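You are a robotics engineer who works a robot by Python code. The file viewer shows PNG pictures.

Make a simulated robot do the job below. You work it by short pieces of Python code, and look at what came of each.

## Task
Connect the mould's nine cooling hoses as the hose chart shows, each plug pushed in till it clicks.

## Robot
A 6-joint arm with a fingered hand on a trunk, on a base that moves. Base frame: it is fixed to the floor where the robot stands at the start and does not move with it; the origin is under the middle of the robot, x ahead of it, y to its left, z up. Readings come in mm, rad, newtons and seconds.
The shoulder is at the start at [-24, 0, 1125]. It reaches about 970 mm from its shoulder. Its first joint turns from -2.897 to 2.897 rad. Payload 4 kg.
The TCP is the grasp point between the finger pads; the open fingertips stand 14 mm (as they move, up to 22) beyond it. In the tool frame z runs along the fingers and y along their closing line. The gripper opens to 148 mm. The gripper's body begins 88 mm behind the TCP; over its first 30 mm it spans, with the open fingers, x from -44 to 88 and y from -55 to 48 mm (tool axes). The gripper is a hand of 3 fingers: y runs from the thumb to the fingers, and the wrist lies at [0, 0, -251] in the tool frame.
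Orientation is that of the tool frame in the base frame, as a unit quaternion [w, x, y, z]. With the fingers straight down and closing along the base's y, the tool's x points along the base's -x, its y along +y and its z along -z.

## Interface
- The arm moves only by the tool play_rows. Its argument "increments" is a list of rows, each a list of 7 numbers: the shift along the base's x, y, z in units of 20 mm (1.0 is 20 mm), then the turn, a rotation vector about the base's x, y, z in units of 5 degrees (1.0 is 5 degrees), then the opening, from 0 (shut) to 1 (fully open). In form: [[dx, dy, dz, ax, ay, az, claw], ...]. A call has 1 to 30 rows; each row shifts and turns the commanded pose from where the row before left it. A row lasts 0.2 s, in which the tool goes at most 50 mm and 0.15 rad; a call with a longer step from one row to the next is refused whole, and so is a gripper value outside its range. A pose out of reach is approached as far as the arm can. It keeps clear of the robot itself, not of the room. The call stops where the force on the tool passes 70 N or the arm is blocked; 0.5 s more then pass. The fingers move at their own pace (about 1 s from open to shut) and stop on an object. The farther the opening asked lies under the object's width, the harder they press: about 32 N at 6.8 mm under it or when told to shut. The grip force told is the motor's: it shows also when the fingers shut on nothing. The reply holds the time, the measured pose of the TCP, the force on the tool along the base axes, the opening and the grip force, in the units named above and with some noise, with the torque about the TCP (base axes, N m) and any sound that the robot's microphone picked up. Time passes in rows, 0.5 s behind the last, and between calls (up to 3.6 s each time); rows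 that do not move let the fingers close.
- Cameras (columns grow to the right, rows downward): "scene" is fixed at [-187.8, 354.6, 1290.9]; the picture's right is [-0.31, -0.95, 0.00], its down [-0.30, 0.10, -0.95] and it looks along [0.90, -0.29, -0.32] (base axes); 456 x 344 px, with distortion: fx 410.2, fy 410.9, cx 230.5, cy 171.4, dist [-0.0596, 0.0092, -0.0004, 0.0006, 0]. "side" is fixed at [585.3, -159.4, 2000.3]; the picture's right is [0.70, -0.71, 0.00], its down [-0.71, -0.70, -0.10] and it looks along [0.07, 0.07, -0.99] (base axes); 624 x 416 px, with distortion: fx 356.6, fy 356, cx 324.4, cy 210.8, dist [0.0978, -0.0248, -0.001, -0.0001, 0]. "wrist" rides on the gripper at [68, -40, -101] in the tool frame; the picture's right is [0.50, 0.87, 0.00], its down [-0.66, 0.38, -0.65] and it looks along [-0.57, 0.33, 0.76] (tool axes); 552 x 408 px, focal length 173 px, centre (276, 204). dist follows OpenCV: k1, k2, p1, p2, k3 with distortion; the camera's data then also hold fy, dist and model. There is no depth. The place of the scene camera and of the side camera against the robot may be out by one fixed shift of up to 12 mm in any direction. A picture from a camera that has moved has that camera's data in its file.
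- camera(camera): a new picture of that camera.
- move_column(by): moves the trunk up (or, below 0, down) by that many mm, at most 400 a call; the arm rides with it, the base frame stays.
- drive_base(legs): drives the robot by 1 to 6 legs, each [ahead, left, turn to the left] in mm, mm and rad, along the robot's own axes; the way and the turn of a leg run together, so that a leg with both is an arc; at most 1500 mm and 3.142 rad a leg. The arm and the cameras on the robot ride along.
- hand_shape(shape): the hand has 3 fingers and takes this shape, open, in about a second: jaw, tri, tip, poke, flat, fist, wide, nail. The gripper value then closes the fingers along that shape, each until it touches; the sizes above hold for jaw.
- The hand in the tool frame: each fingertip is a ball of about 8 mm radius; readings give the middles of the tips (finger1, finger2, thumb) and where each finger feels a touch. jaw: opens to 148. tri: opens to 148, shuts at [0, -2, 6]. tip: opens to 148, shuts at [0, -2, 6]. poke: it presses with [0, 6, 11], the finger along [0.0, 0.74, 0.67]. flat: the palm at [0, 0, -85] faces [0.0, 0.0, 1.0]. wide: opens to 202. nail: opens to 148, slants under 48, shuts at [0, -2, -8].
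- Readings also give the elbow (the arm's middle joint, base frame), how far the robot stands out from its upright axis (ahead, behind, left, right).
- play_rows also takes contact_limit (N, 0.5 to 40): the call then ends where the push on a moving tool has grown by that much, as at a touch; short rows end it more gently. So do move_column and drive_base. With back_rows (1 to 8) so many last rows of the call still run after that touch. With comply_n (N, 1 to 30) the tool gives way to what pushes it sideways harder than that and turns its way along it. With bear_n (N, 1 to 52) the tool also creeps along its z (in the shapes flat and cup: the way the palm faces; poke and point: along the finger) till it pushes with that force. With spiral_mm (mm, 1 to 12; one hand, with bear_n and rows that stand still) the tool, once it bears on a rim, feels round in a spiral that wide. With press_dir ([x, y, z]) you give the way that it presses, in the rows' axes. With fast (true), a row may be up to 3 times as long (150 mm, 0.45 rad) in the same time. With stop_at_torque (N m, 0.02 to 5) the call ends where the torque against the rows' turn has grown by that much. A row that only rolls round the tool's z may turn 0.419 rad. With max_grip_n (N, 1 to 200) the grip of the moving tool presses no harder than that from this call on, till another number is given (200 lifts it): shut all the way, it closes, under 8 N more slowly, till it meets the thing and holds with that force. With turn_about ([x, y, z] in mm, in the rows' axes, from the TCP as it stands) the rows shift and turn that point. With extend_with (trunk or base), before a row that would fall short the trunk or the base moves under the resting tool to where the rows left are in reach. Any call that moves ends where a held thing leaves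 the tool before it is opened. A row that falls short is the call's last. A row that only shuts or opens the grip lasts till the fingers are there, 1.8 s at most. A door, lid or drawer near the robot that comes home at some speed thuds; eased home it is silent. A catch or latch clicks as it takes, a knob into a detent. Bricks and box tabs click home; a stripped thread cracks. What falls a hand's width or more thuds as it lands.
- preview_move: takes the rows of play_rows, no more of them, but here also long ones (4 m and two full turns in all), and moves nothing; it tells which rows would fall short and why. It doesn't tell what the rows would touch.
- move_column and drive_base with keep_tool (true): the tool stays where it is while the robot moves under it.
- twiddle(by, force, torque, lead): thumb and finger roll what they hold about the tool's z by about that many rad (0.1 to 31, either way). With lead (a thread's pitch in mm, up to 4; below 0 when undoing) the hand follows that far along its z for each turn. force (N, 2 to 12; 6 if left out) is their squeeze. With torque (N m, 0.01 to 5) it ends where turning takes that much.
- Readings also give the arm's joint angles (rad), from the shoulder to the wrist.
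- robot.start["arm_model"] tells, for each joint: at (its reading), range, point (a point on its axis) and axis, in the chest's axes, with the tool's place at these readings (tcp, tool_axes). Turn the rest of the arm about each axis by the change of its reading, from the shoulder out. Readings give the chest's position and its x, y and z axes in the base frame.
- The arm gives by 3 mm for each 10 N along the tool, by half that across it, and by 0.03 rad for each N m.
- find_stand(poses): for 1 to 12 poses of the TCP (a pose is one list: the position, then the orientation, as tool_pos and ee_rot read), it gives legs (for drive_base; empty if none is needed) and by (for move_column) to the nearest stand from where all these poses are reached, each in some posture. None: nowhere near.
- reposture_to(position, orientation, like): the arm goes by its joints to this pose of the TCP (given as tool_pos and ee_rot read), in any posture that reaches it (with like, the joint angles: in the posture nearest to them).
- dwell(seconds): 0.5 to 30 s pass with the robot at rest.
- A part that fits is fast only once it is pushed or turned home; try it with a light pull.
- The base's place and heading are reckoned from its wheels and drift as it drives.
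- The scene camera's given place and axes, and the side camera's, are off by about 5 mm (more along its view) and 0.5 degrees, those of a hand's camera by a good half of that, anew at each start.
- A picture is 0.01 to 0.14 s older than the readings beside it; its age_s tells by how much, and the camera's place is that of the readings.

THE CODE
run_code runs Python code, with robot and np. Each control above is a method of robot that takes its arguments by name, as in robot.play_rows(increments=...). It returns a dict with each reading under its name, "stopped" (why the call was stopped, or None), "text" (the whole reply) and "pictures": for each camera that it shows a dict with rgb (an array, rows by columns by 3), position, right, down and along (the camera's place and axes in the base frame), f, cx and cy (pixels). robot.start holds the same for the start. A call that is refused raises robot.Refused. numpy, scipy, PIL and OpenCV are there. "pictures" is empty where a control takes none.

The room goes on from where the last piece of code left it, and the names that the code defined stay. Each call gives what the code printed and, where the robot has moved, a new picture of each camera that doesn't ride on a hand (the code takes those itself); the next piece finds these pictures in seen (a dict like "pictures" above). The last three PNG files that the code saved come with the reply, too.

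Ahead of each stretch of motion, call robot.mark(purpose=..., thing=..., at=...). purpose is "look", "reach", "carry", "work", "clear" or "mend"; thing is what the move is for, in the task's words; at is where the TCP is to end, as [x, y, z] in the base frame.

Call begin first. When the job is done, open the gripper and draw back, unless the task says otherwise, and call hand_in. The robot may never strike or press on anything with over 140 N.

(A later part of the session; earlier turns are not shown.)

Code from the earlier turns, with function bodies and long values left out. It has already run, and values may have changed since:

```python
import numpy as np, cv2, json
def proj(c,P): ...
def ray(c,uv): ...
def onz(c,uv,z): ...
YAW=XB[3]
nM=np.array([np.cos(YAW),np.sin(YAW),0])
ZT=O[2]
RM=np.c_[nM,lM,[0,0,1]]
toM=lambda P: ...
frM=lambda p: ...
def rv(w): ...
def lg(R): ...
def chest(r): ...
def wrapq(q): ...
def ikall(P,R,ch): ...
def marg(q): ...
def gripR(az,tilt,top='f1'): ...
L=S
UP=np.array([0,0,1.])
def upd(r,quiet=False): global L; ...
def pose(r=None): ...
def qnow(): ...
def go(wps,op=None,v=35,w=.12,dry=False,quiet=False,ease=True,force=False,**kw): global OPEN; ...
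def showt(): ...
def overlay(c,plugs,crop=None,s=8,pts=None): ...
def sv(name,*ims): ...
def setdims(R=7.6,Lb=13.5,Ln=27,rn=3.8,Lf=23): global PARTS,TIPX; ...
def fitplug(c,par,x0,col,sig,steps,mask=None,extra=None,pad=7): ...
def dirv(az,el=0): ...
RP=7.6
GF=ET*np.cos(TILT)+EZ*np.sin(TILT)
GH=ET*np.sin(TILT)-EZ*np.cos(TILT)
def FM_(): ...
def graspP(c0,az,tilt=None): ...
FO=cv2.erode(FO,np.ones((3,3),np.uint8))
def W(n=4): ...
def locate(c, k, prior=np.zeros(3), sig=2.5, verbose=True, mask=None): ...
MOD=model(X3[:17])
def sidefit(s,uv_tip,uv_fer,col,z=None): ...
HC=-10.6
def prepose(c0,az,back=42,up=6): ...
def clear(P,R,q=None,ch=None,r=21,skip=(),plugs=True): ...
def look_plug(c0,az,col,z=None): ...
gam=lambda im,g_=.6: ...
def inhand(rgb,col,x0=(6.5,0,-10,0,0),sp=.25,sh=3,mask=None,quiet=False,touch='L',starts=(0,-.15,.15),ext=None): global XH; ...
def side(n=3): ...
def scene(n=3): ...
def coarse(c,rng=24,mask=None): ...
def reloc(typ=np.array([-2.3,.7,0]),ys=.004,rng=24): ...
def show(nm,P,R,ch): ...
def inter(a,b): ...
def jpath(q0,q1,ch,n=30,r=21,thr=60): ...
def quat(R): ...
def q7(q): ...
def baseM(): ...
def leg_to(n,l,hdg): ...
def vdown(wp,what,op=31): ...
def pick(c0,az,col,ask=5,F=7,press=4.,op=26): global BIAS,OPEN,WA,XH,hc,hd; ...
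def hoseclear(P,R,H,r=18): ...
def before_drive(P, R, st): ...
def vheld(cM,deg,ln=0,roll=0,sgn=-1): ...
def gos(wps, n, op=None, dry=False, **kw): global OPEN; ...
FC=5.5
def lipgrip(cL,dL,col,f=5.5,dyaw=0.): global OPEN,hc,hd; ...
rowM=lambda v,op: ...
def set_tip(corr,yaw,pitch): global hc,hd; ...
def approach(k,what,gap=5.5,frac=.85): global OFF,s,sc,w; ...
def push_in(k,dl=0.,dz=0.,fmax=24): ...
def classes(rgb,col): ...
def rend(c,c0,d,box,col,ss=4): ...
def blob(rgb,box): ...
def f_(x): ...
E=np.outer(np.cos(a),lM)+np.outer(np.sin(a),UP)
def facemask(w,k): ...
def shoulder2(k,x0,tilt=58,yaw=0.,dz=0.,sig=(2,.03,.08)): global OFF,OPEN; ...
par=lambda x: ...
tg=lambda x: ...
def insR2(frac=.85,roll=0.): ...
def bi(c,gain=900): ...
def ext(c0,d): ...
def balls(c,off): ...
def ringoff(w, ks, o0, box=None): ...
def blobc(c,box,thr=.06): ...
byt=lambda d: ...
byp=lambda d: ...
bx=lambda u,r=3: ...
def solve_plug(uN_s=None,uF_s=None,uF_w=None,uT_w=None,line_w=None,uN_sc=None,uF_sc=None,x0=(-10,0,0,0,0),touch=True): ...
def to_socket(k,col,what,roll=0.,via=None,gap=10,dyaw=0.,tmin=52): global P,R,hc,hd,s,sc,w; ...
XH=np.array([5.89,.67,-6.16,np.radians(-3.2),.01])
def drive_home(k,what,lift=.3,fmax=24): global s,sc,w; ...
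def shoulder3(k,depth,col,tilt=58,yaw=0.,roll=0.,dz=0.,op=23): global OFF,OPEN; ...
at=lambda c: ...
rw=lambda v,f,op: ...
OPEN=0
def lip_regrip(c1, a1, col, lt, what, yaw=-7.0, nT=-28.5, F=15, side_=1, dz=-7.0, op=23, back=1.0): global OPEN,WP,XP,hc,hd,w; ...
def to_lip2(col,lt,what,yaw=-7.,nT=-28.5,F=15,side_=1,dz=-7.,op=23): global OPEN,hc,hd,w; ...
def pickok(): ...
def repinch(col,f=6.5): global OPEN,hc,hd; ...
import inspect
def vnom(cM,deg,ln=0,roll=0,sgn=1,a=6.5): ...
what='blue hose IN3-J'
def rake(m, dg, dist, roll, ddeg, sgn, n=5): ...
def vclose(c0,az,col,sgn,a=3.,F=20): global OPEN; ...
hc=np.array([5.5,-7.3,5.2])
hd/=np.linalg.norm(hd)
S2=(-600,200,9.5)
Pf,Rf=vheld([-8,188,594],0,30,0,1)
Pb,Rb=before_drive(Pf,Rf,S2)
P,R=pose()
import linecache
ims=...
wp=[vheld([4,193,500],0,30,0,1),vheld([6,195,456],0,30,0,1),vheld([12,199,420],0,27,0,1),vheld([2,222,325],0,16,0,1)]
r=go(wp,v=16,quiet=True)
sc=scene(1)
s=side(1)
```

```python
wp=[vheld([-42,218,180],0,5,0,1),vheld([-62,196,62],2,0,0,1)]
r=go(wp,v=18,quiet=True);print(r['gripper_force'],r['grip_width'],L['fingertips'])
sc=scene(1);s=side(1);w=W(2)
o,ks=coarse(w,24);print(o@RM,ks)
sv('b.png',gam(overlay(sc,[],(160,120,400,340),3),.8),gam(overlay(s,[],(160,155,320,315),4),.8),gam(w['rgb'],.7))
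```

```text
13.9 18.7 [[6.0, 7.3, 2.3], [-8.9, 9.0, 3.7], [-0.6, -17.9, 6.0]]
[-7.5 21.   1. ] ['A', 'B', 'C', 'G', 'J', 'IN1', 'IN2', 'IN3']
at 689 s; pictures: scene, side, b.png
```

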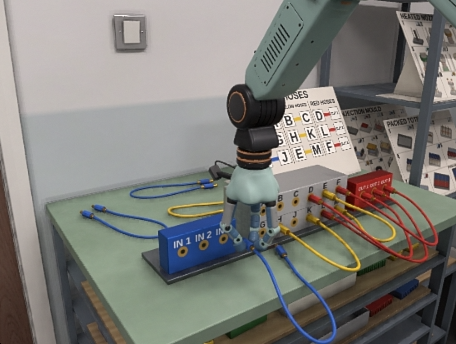

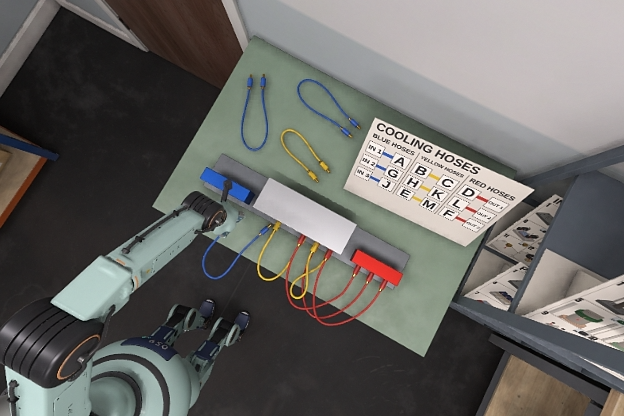

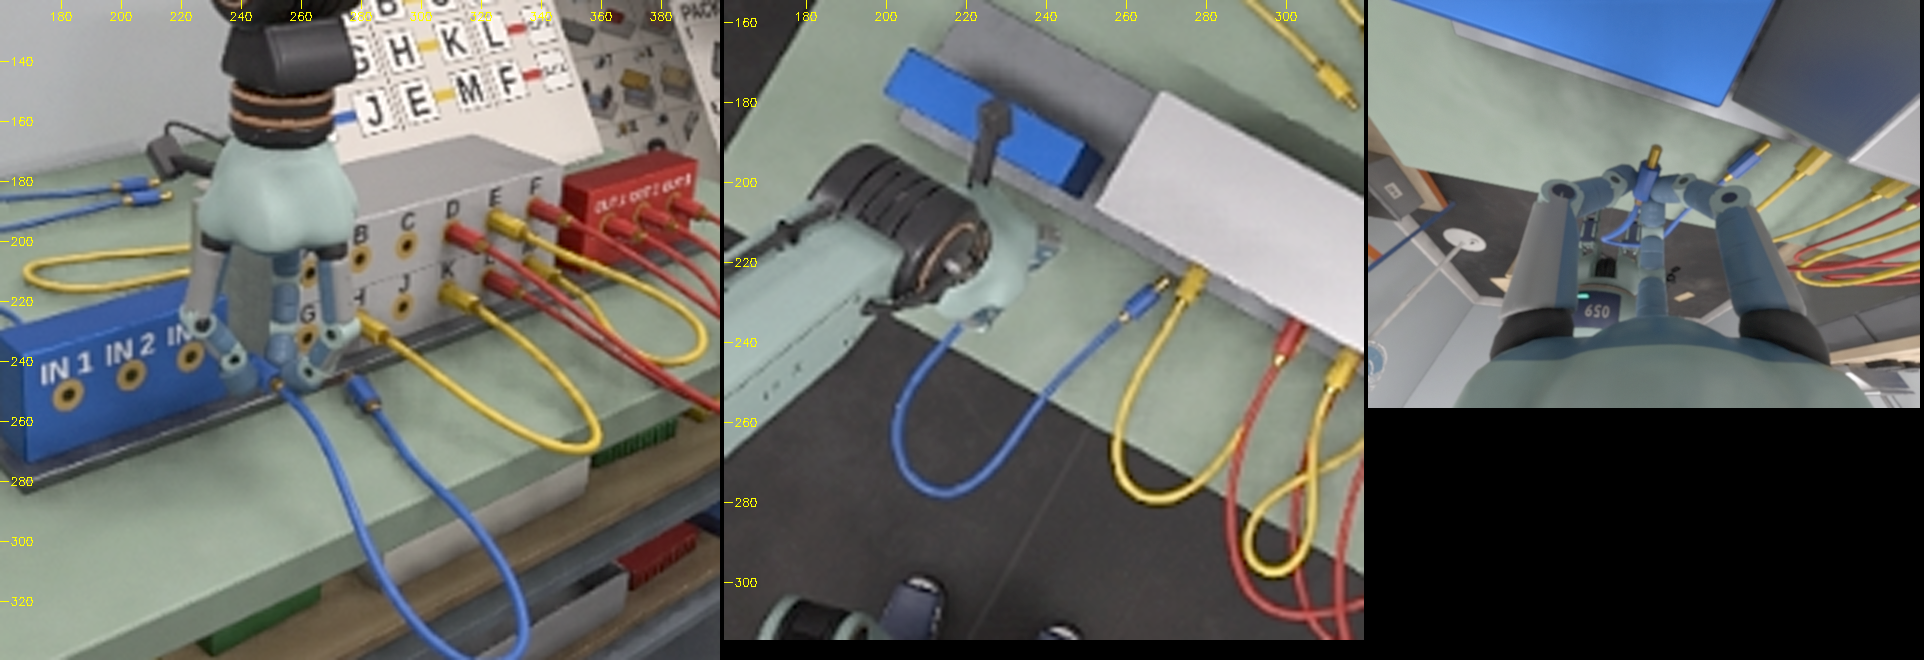

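```python
s=side(3);sc=scene(3)
cF,aF=sidefit(s,(269.7,224.3),(260,233.3),'B')
HH=[]
for u,z in (((272,229),33.5),((268,236),31),((263,246),26),((259.5,255),20),((257.5,264),14)):HH.append(toM(onz(s,u,ZT+z)))
HH=np.array(HH);print(HH.round(0))
HK=np.array([np.interp(np.linspace(0,4,30),np.arange(5),HH[:,i]) for i in range(3)]).T
for da in (0,-8,-15):
    Pg,Rg=graspP(cF,aF+np.radians(da));print(da,hoseclear(Pg,Rg,HK,21),{k_:(round(v[0],1),v[1]) for k_,v in clear(Pg,Rg,r=21).items() if v[0]<12})
sv('b.png',gam(overlay(sc,[],(250,200,380,290),6,proj(sc,np.array([frM(h) for h in HH]))),.8),gam(overlay(s,[(cF,dirv(aF))],(235,205,305,285),8),.8))
```

```text
side fit M [-46.02 100.12   7.6 ] dir -23.1 err 0.35
[[ -32.   75.   33.]
 [ -57.   75.   31.]
 [ -92.   74.   26.]
 [-121.   71.   20.]
 [-149.   63.   14.]]
0 (np.float64(-5.3), 15, array([-101.87,   73.07,   23.93])) {'table': (np.float64(-1.4), 11), 'plugH': (np.float64(11.0), 1)}
-8 (np.float64(1.9), 15, array([-101.87,   73.07,   23.93])) {'table': (np.float64(-1.4), 11), 'plugH': (np.float64(9.5), 1)}
-15 (np.float64(6.1), 1, array([-35.63,  74.9 ,  33.16])) {'table': (np.float64(-1.4), 11), 'plugH': (np.float64(8.3), 1)}
at 689 s; pictures: b.png
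```

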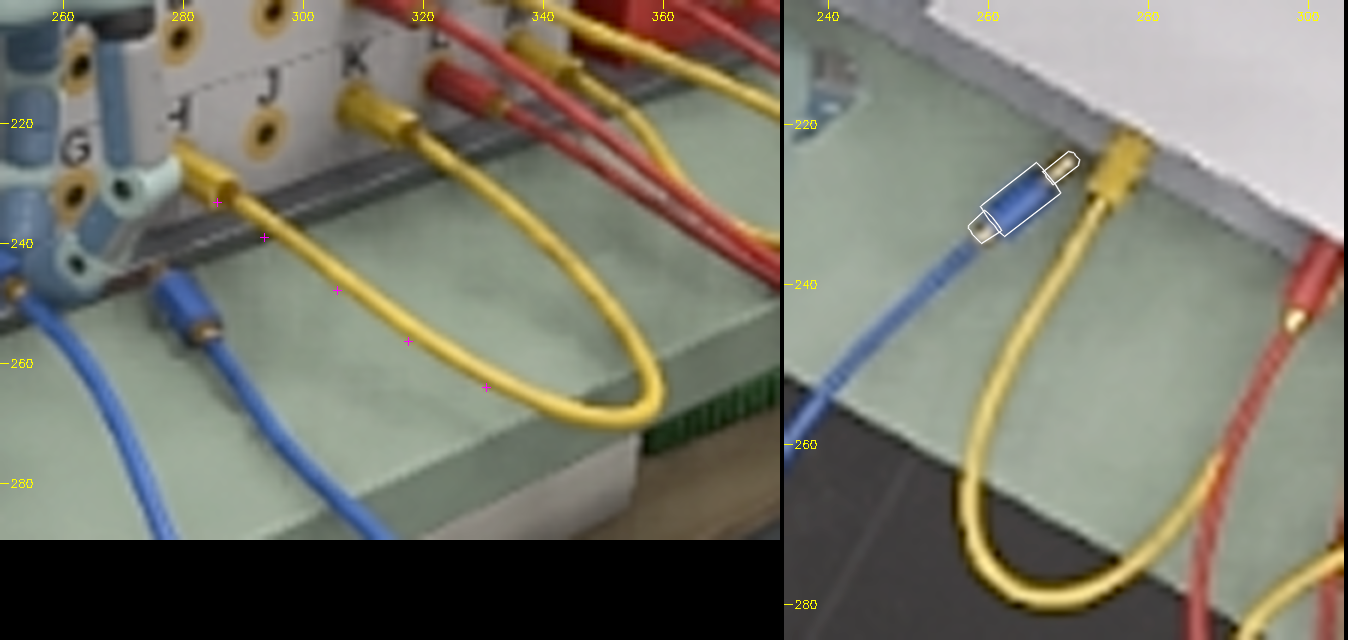

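```python
r=vdown([vheld([-63,182,20],-2,0,0,1)],what,op=33)
s=side(3);sc=scene(3);w=W(3)
P,R=pose();c0=frM([-63,182,RP]);c1,a1,im,w=look_plug(c0,YAW,'B')
sv('b.png',im,gam(overlay(sc,[],(200,200,380,320),4),.8),gam(overlay(s,[],(205,185,305,285),6),.8))
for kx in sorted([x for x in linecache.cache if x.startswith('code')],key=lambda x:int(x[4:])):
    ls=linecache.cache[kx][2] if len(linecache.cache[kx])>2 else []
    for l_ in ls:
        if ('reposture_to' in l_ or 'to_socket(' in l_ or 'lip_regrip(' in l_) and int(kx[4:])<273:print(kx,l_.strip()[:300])
```

```text
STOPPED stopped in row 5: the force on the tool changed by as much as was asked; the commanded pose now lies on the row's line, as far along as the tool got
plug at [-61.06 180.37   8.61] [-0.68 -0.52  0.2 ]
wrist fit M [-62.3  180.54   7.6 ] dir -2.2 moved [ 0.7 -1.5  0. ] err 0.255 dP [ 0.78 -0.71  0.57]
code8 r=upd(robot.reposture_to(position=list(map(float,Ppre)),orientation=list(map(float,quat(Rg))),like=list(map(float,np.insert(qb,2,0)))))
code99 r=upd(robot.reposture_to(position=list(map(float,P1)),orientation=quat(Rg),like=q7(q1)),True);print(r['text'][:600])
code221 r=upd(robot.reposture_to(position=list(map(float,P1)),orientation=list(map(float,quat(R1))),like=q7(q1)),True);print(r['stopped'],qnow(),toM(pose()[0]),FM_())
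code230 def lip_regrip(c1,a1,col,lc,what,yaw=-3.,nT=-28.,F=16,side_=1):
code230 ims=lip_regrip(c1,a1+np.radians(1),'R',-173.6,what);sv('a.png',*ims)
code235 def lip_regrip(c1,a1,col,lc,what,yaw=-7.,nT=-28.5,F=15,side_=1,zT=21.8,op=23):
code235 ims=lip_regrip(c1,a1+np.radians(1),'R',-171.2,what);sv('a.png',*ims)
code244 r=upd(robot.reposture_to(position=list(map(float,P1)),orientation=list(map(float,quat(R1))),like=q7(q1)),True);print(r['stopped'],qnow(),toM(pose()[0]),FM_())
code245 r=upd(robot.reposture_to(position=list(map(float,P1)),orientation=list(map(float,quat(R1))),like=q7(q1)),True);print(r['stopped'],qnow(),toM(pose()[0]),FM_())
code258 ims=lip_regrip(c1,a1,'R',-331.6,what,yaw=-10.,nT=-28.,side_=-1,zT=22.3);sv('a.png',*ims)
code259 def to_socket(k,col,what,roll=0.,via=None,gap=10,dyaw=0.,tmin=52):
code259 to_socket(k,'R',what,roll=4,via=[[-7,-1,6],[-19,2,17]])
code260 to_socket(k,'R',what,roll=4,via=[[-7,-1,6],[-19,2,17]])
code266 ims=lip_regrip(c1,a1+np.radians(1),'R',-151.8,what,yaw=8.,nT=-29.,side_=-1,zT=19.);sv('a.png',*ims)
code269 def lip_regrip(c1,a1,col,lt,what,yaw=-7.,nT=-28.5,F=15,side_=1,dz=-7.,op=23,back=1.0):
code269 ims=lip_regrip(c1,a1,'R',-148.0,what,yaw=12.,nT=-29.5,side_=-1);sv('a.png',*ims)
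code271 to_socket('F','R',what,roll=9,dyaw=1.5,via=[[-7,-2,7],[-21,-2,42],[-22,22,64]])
at 695 s; pictures: scene, side, b.png
```

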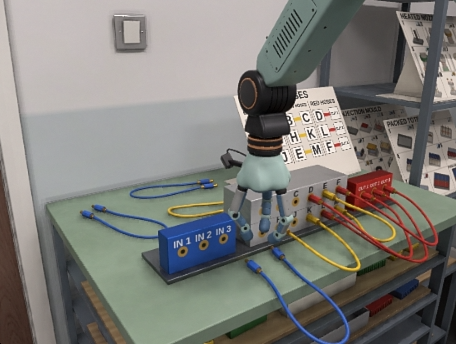

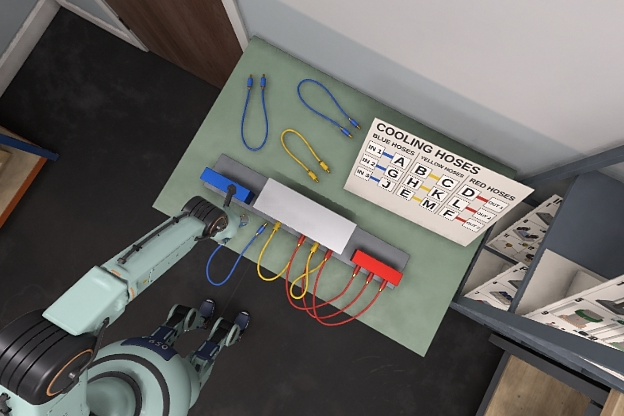

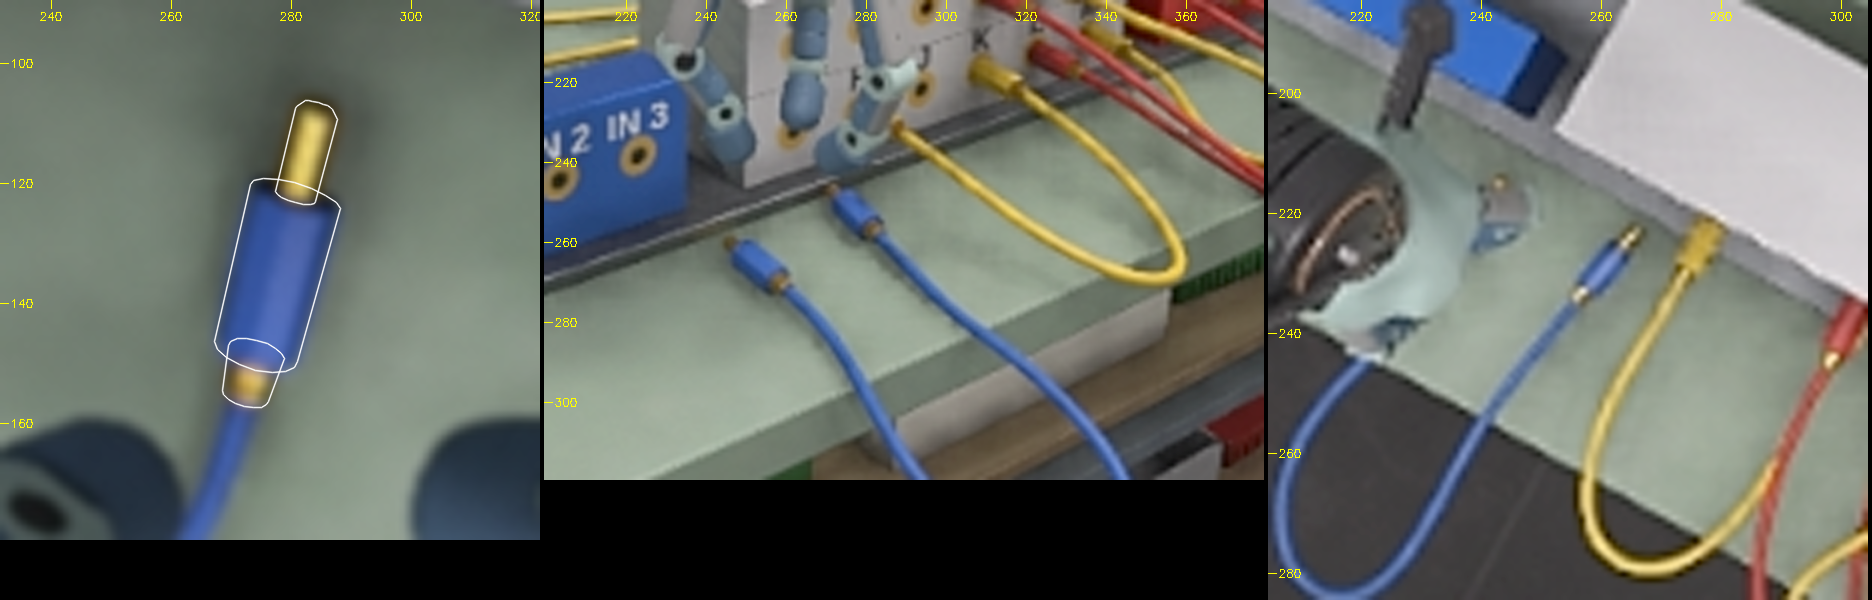

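```python
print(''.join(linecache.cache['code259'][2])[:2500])
P1,R1=prepose(c1,a1,38,8);ch=chest(L);q0=qnow()
qs=[q for q in ikall(P1,R1,ch) if q[4]<0];q1=qs[0];print(q0,q1,marg(q1));b=jpath(q0,q1,ch)
print(min(v[0] for v in b.values()))
```

```text
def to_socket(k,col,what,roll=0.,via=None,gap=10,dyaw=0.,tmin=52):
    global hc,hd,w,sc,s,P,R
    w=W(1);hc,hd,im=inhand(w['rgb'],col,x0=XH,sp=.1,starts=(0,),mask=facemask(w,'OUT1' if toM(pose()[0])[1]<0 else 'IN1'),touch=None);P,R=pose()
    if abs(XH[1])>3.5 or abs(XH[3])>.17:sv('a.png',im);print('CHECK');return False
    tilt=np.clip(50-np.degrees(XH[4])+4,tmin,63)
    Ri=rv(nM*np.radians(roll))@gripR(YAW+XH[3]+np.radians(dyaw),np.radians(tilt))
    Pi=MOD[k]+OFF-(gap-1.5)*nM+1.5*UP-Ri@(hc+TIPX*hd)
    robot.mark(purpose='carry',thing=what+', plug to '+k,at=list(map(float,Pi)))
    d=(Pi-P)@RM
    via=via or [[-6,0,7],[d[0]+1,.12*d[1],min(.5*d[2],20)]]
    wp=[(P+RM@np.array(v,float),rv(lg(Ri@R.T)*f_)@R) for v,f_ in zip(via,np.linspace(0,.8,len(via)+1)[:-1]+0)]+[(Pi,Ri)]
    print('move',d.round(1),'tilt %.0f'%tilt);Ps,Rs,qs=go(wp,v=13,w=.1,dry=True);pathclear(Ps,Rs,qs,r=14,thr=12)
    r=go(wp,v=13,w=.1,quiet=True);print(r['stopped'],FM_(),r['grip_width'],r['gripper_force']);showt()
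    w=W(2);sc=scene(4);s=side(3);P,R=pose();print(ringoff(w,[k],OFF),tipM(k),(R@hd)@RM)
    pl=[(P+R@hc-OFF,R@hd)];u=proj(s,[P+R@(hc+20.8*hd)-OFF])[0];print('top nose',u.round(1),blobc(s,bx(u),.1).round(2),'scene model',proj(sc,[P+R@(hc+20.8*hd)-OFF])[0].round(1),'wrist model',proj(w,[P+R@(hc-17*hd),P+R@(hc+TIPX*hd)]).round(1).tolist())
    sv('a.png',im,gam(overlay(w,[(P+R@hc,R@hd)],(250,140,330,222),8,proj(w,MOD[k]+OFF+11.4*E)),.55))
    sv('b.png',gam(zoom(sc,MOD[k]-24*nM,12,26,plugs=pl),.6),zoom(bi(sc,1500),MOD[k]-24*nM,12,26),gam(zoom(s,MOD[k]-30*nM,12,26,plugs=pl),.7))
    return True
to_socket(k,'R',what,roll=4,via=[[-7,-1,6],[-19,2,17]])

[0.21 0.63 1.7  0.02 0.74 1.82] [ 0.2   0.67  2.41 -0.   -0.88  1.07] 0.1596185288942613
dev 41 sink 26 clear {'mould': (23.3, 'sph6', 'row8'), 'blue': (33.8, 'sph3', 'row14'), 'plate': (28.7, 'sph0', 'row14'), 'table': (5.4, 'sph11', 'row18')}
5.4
at 695 s; pictures: none, as the robot has not moved
```

```python
def to_tilt(P1,R1,ups=(25,35,45,60),op=26):
    # from an upright raised pose over to the slanted pose, wrist folding to its other side
    ch=chest(L);q0=qnow()
    for u in ups:
        Pm=P1+u*UP-4*nM;q1=[q for q in ikall(Pm,R1,ch) if q[4]<0][0];b=jpath(q0,q1,ch,thr=30)
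        if b['table'][0]>27 and min(v[0] for v in b.values())>14 and marg(q1)>.04:break
    else:raise Exception('no way')
    r=upd(robot.reposture_to(position=list(map(float,Pm)),orientation=quat(R1),like=q7(q1)),True);print(u,r['stopped'],qnow(),toM(pose()[0]),FM_())
    return go([(P1,R1)],op=op/148,v=16,quiet=True)
robot.mark(purpose='reach',thing=what+', plug for IN3',at=list(map(float,graspP(c1,a1)[0])))
r=to_tilt(P1,R1)
cM=toM(c1);w=reloc();
c1,a1,im,w=look_plug(c1,a1,'B')
OFF=locate(w,'IN3',RM@np.array([-2.3,.7,1.]))
sv('b.png',im,gam(overlay(w,[],(150,20,400,220),3,np.vstack([proj(w,MOD[j]+OFF+11.3*E) for j in('IN3','IN2','G','A')])),.6))
```

```text
dev 44 sink 33 clear {'mould': (25.2, 'sph6', 'row7'), 'table': (23.3, 'sph11', 'row16')}
dev 40 sink 36 clear {'mould': (25.5, 'sph6', 'row6')}
35 None [ 0.2   0.55  2.44 -0.01 -0.8   1.07] [-101.52  181.92   85.43] [-0.36  0.53 -0.4 ]
['A', 'IN2', 'IN3'] shift M [-2.51 -0.98  2.02] yaw deg 0.13 res 0.9 sd yaw 0.19
wrist fit M [-63.66 182.71   7.6 ] dir -4.6 moved [-1.5  0.3  0. ] err 0.105 dP [ 0.54 -1.08  0.24]
rings [('IN2', [0.7, 2.0], np.float64(10.56), 31), ('IN3', [0.7, 2.0], np.float64(10.55), 45)] off M [-2.32  0.68  1.98] res 0.1 dP [ 0.54 -1.08  0.24]
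at 698 s; pictures: scene, side, b.png
```

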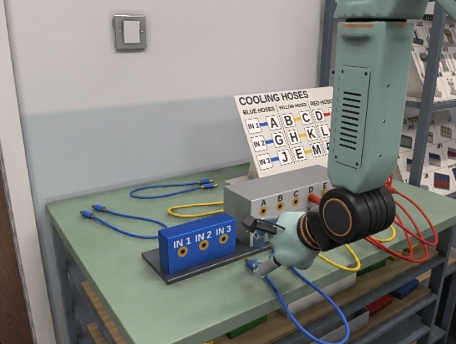

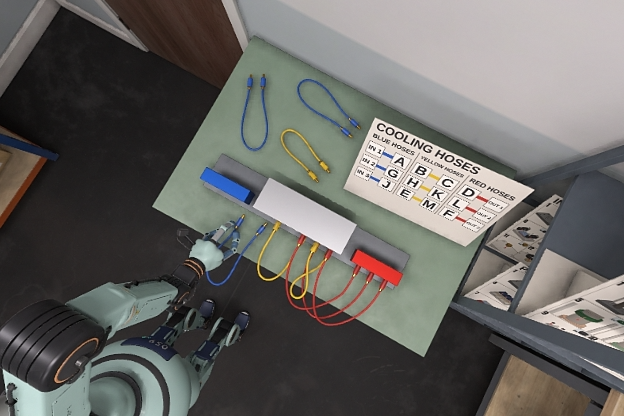

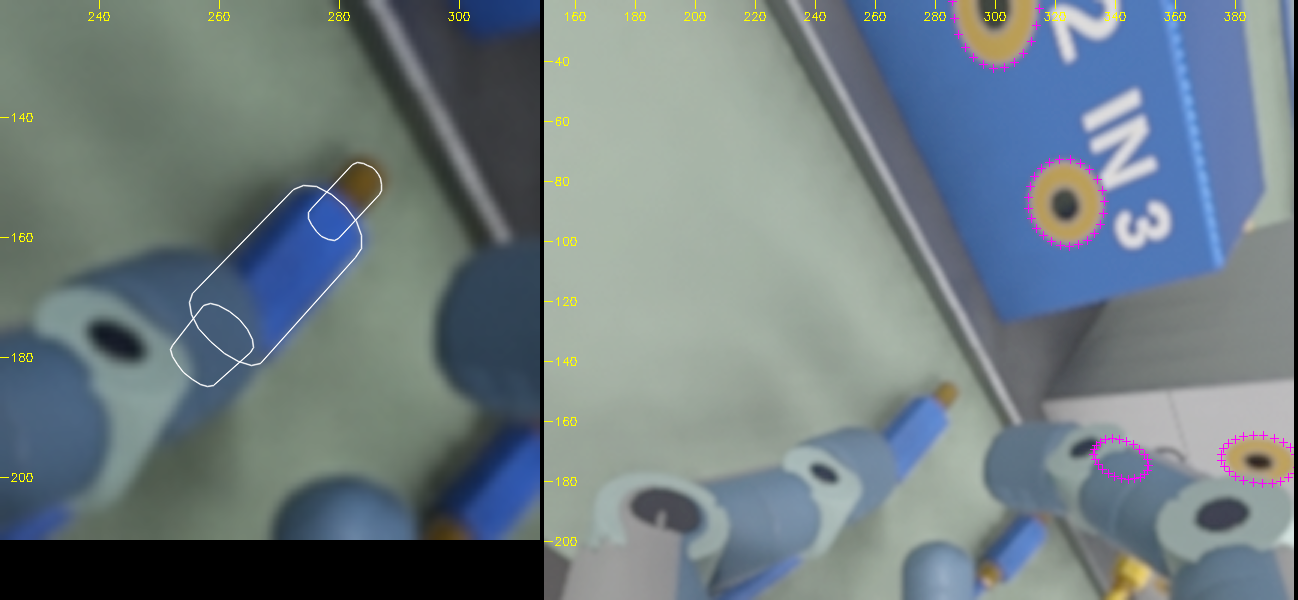

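```python
def onn(c,uv,n):
    v=ray(c,uv);p=toM(c['position']);vm=v@RM;return p+vm*(n-p[0])/vm[0]
print(onn(w,(316.5,153.5),-.8),onn(w,(399,146),-.8),onn(w,(302,127),-1.5),onn(w,(376,108),-1.5))
ims=lip_regrip(c1,YAW+np.radians(-3.5),'B',150.6,what,yaw=-9.,nT=-29.,side_=1);sv('a.png',*ims)
```

```text
[ -0.8  145.05  11.8 ] [ -0.8  145.11  96.95] [ -1.5  182.79  10.15] [ -1.5  183.68  85.2 ]
STOPPED stopped in row 5: the force on the tool changed by as much as was asked; the commanded pose now lies on the row's line, as far along as the tool got
down: TCP-Pg [0.6 2.3 0.9] F [-0.4 -1.8  0.9]
tips(f,s,h) [[18.1, -0.3, 12.3], [-2.9, 17.0, -12.2], [-1.5, -17.4, -11.4]] touch [None, None, [1.8, -16.7, -21.3]]
grip 4.9 12.9 [-0.2  0.6  1.7] None tcp z 18.5
tips(f,s,h) [[8.3, 0.0, 5.0], [1.2, 14.3, -8.3], [0.7, -12.7, -9.4]] touch [[11.2, -0.4, -3.6], [-0.0, 8.8, -8.9], [0.6, -8.6, -13.5]]
in hand [ 10.86  -0.37 -12.06] yaw,pitch [-4.86  0.14] tip [ 38.26  -2.7  -12.  ] alts [(0.126, 0.1)] res [ 1.23 -1.9 ]
at lip None [-33.5 151.7  26.6] [-1.   0.4 -0.4]
tips(f,s,h) [[10.0, -0.1, 5.5], [-0.3, 12.9, -9.4], [-0.6, -14.3, -9.5]] touch [None, [-0.8, 7.8, -9.3], [0.1, -7.9, -11.6]]
regrip None 13.7 11.0 [-0.2 -0.1  1.2] [-29.8 153.4  21.2]
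tips(f,s,h) [[7.3, -0.4, 4.5], [1.8, 13.5, -7.5], [0.3, -11.5, -8.8]] touch [[6.7, -0.0, -0.6], [2.7, 9.3, -8.3], [0.9, -6.1, -7.9]]
in hand [-0.21  1.68 -9.21] yaw,pitch [-5.01  8.16] tip [26.9  -0.7  -5.31] alts [(0.141, 8.2)] res [-0.29 -0.4 ]
centre [-30.  151.7  12. ] axis [ 0.98 -0.06  0.18]
at 707 s; pictures: scene, side, a.png
```

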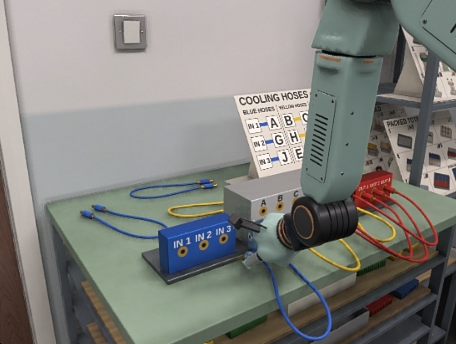

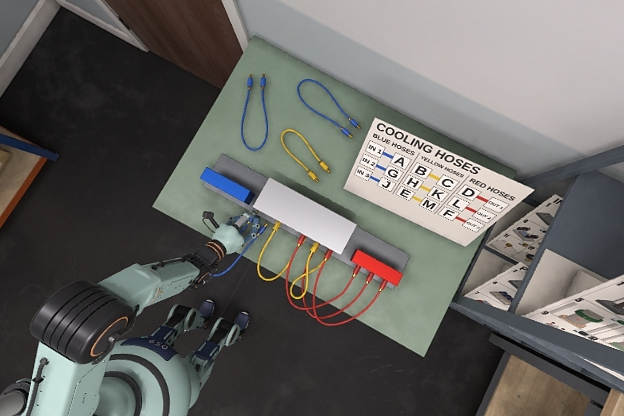

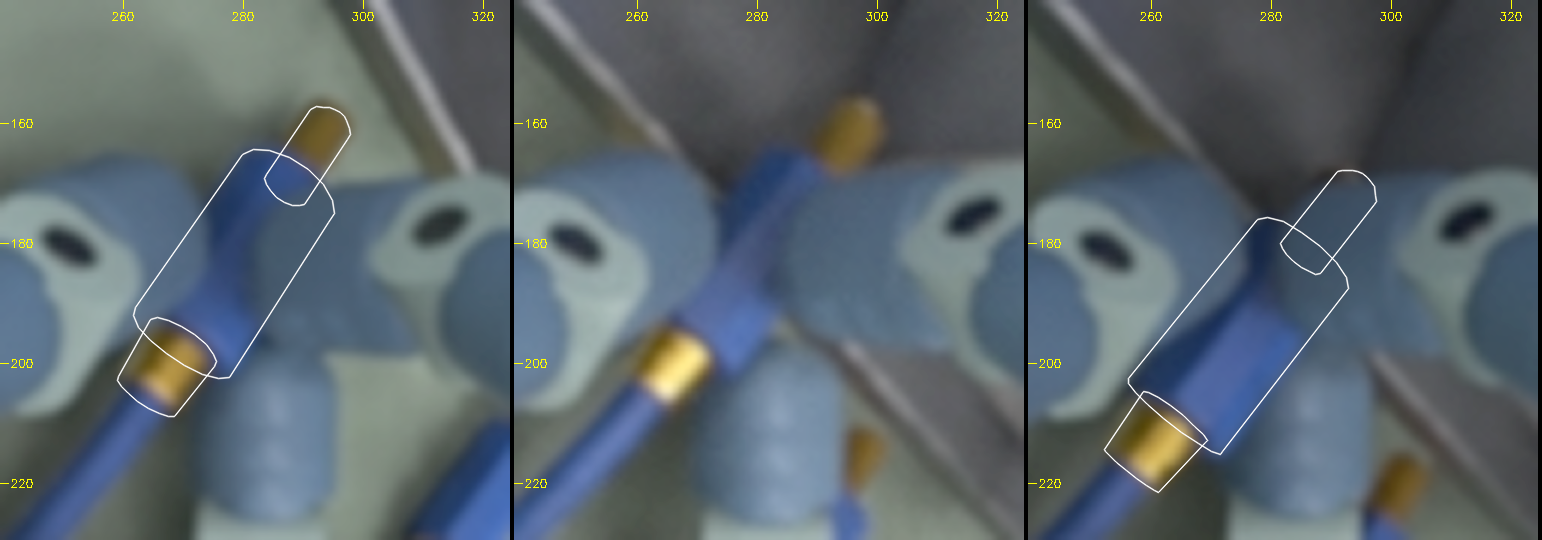

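```python
def reseat(col,adv,up=5.,nT=-27.,zT=19.3,F=15,op=23,dl=0.):
    global OPEN,hc,hd,w
    P,R=pose();robot.mark(purpose='mend',thing=what+', plug farther onto the lip for a firm grip',at=list(map(float,frM([nT,toM(P)[1],zT]))))
    r=go([(P+RM@np.array([adv*.15,0,up*.8]),R),(P+RM@np.array([adv,dl,up]),R)],v=5,ease=False,contact_limit=6,quiet=True);print('on lip',toM(pose()[0]).round(1),FM_().round(1));showt()
    w1=W(1);i1=gam(overlay(w1,[],(240,140,325,230),6),.7)
    m=toM(pose()[0]);ax=(R@hd)@RM;b=nT-m[0];d=np.array([b,b*ax[1]/ax[0],0]);o_=op/148
    rows=[rowM([0,0,0],o_),rowM(d*.6,o_),rowM(d*.4+[0,0,(zT-m[2])*.4],o_),rowM([0,0,(zT-m[2])*.6],o_),rowM([0,0,.01],0)]+[rowM([0,0,0],0)]*2
    OPEN=0;r=upd(robot.play_rows(increments=rows,max_grip_n=F),True);print('regrip',r['stopped'],r['gripper_force'],r['grip_width'],FM_().round(1),toM(pose()[0]).round(1));showt()
    w=W(2);hc,hd,im2=inhand(w['rgb'],col,x0=(6,0,-4,0,-.08),sp=.2,starts=(0,),mask=facemask(w,'IN1'));P,R=pose()
    print('centre',toM(P+R@hc).round(1),'axis',((R@hd)@RM).round(2))
    return [i1,im2]
ims=reseat('B',12.);sv('a.png',*ims)
```

```text
STOPPED stopped in row 3: the force on the tool changed by as much as was asked; the commanded pose now lies on the row's line, as far along as the tool got
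on lip [-29.  153.   23.5] [-0.3  0.6 -0.2]
tips(f,s,h) [[6.0, 0.0, 3.0], [1.2, 13.3, -7.6], [0.3, -11.5, -8.8]] touch [[6.7, 2.5, -3.1], [1.7, 9.1, -7.6], [0.2, -8.0, -8.3]]
regrip None 14.9 11.7 [-1.8  0.5  2. ] [-26.9 153.7  23.8]
tips(f,s,h) [[2.0, -2.0, 0.5], [2.4, 8.5, 0.7], [-0.6, -9.6, -6.9]] touch []
in hand [ 6.67 -2.41 -5.21] yaw,pitch [17.1  -1.36] tip [32.95  5.67 -5.86] alts [(0.605, -1.4)] res []
centre [-19.7 155.1  18.9] axis [ 0.9  -0.44  0.01]
at 711 s; pictures: scene, side, a.png
```

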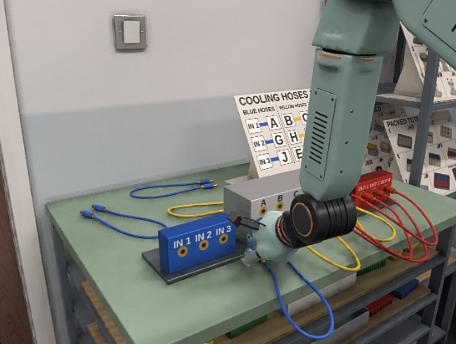

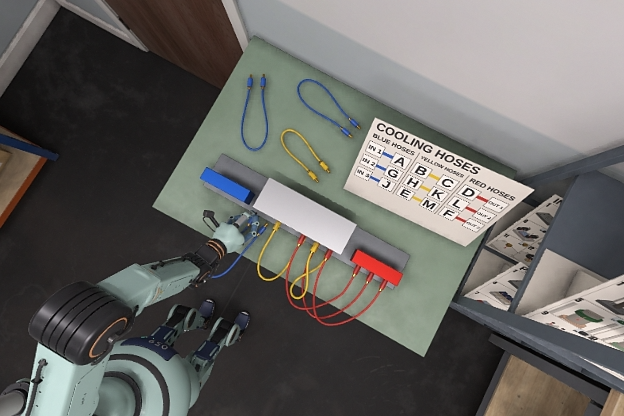

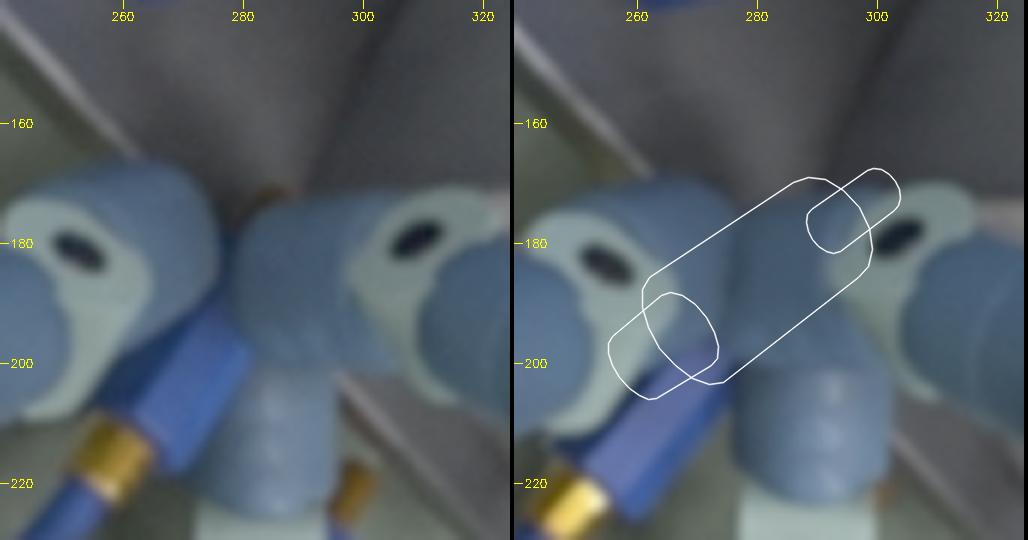

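```python
c0=frM([-38,153,RP]);a0=YAW+np.radians(-7)
P,R=pose();P1,R1=prepose(c0,a0,26,6)
robot.mark(purpose='mend',thing=what+', take the plug for IN3 anew',at=list(map(float,graspP(c0,a0)[0])))
r=go([(P+RM@np.array([-4,0,7]),R),(P1,R1)],op=26/148,v=12,quiet=True)
c1,a1,im,w=look_plug(c0,a0,'B');s=side(3);sc=scene(3)
sv('b.png',im,gam(overlay(w,[],(220,110,340,240),4),.6),gam(overlay(s,[(c1-OFF*[1,1,0],dirv(a1))],(225,195,285,255),9),.8))
```

```text
wrist fit M [-36.28 153.82   7.6 ] dir -14.8 moved [1.7 0.8 0. ] err 0.090 dP [-0.51 -1.8   2.88]
at 713 s; pictures: scene, side, b.png
```

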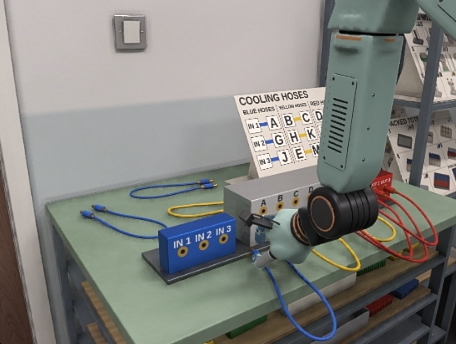

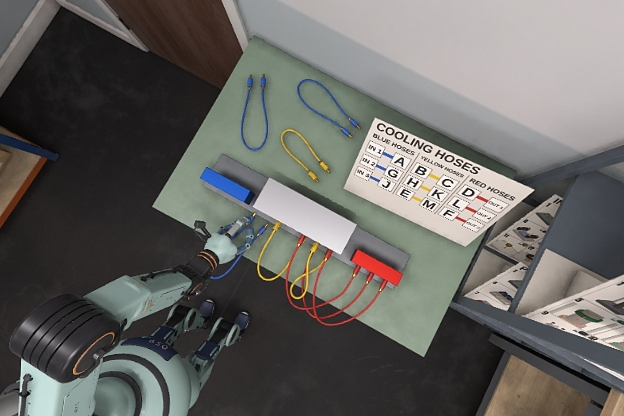

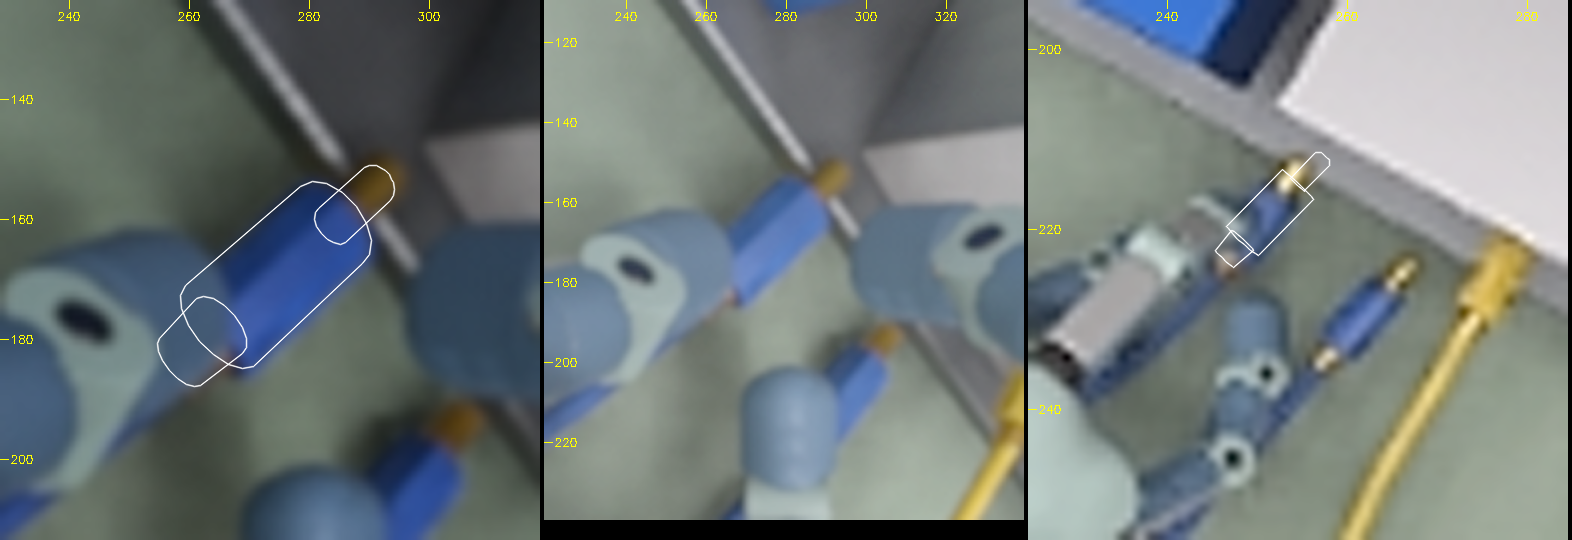

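```python
cs,as_=sidefit(s,(255.3,212),(246.3,224.3),'B',z=ZT+9)
par=lambda x:(np.array([x[0],x[1],ZT+x[2]]),dirv(x[3],x[4]))
x,e=fitplug(w,par,[*(cs+OFF)[:2],10.5,as_,.1],'B',[2,2,.8,.06,.04],[.3,.3,.3,.015,.015],FO)
c1,d1=par(x);a1=x[3];print(toM(c1),np.degrees(wrapq(a1-YAW)),np.degrees(x[4]),e)
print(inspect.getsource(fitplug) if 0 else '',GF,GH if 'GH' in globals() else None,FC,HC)
sv('b.png',overlay(w,[(c1,d1)],s=7),gam(overlay(s,[(c1-OFF,d1)],(225,195,285,255),9),.8))
```

```text
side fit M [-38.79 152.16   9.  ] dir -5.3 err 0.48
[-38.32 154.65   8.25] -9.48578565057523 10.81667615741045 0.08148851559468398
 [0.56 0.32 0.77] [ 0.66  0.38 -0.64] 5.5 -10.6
at 713 s; pictures: b.png
```

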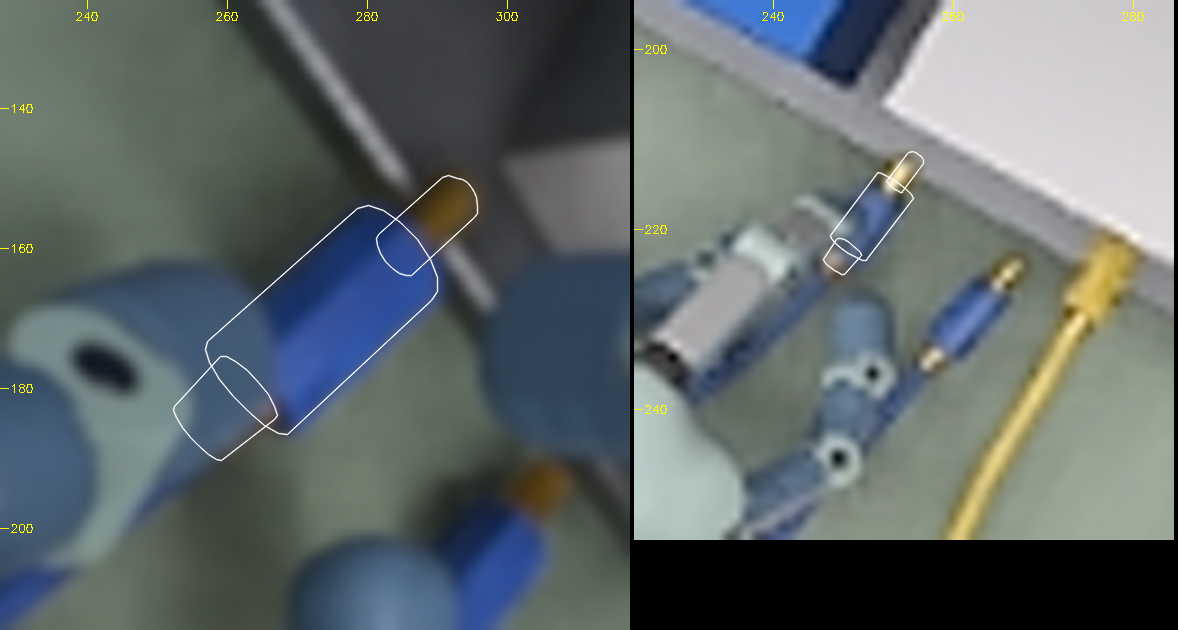

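```python
def lip3(col,lt,what,yaw=-7.,side_=1,nC=-18.,nT=-28.3,zP=29.6,zT=21.2,F=15,op=23):
    # the lightly held plug goes onto the plate with its middle at the lip's edge; the fingers then sink and close under it
    global OPEN,hc,hd,w
    P,R=pose();R2=gripR(YAW+np.radians(yaw),np.radians(52))
    tipo=(R2@(hc+TIPX*hd))@RM;f_=float(np.clip(XH[0]+(XH[2]+10.8)*.8,3,11))
    P2=frM([nC-f_,lt-tipo[1]+side_*.8,zP]);Rm=rv(lg(R2@R.T)*.7)@R;M2=lambda v:P2+RM@np.array(v,float);far=(P2-P)@RM
    if far[0]<30 and abs(far[1])<9:wp=[(P+RM@np.array([-.5,0,9]),rv(lg(R2@R.T)*.3)@R),(M2([-far[0]*.6,3*side_,3]),Rm),(M2([-3,2*side_,2]),R2),(P2,R2)]
    else:wp=[(P+RM@np.array([-1,0,10]),rv(lg(R2@R.T)*.1)@R),(M2([-24,5*side_,3]),Rm),(M2([-13,6*side_,2.5]),R2),(M2([-3,4.5*side_,2]),R2),(P2,R2)]
    robot.mark(purpose='carry',thing=what+', plug onto the lip for a firm grip',at=list(map(float,P2)))
    r=go(wp,v=10,w=.11,quiet=True,ease=False);print('at lip',r['stopped'],toM(pose()[0]).round(1),FM_().round(1));showt()
    w1=W(1);i1=gam(overlay(w1,[],(240,140,325,230),6),.7)
    if r['stopped'] or not L.get('touch'):print('CHECK lip');return [i1]
    P=pose()[0];m=toM(P);d=np.array([np.clip(nT-m[0],-8,3),0,zT-m[2]]);d[1]=d[0]*np.tan(np.radians(yaw))
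    robot.mark(purpose='reach',thing=what+', firm grip on the plug at the lip',at=list(map(float,P+RM@d)))
    o_=op/148;rows=[rowM([0,0,0],o_),rowM(d,o_),rowM([0,0,0],o_),rowM([0,0,.01],0)]+[rowM([0,0,0],0)]*2
    OPEN=0;r=upd(robot.play_rows(increments=rows,max_grip_n=F),True);print('regrip',r['stopped'],r['gripper_force'],r['grip_width'],FM_().round(1),toM(pose()[0]).round(1));showt()
    w=W(2);hc,hd,im2=inhand(w['rgb'],col,x0=(7,0,-4,0,-.08),sp=.2,starts=(0,),mask=facemask(w,'IN1'));P,R=pose()
    print('centre',toM(P+R@hc).round(1),'axis',((R@hd)@RM).round(2))
    return [i1,im2]
c1=frM([-39.3,154.4,RP]);a1=YAW+np.radians(-8.5)
im=pick(c1,a1,'B',F=5,ask=6.5,press=2.5);ims=[im]
T_=L.get('touch') or []
if sum(t is not None and not isinstance(t,str) for t in T_)>=2 and 2<XH[0]<11.5 and abs(XH[2]+9.5)<4:ims+=lip3('B',150.6,what,yaw=-9.)
else:print('CHECK pick')
sv('a.png',*ims)
```

```text
STOPPED stopped in row 6: the force on the tool changed by as much as was asked; the commanded pose now lies on the row's line, as far along as the tool got
down: TCP-Pg [0.2 1.1 1.1] F [-0.1 -1.   3.4]
tips(f,s,h) [[17.2, -0.1, 11.4], [-2.0, 17.3, -12.0], [-2.4, -17.1, -11.1]] touch [None, [-3.6, 20.5, -21.1], [2.1, -16.4, -21.5]]
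grip 3.7 15.0 [ 0.1 -0.2  0.4] None tcp z 17.7
tips(f,s,h) [[12.8, 0.5, 8.2], [-0.6, 15.4, -11.1], [-0.3, -11.8, -8.8]] touch [[16.2, 1.0, 0.6], [-0.7, 9.5, -10.2], [0.0, -6.5, -9.0]]
in hand [ 4.    1.27 -8.44] yaw,pitch [11.82  0.8 ] tip [30.91  6.91 -8.05] alts [(0.258, 0.8)] res [-3.16 -2.62]
at lip None [-24.9 162.2  29.3] [-0.7 -0.4 -1. ]
tips(f,s,h) [[12.8, 0.5, 8.2], [-0.6, 15.4, -11.1], [-0.3, -11.8, -8.8]] touch [[16.2, 0.4, 0.6], [-1.0, 8.8, -10.4], [-0.4, -6.5, -9.5]]
regrip None 11.0 14.4 [-0.2 -0.   0. ] [-27.8 163.7  21.3]
tips(f,s,h) [[14.7, 0.4, 8.0], [0.2, 13.6, -9.7], [-0.3, -11.8, -8.8]] touch [[10.9, 0.3, 4.2], [0.4, 7.8, -7.6], [0.5, -7.3, -6.2]]
in hand [-1.25  0.4  -6.72] yaw,pitch [-5.94 13.  ] tip [25.4  -2.37 -0.53] alts [(0.156, 13.0)] res [-0.15 -1.19]
centre [-28.9 163.4  14.6] axis [ 0.97 -0.05  0.25]
at 720 s; pictures: scene, side, a.png
```

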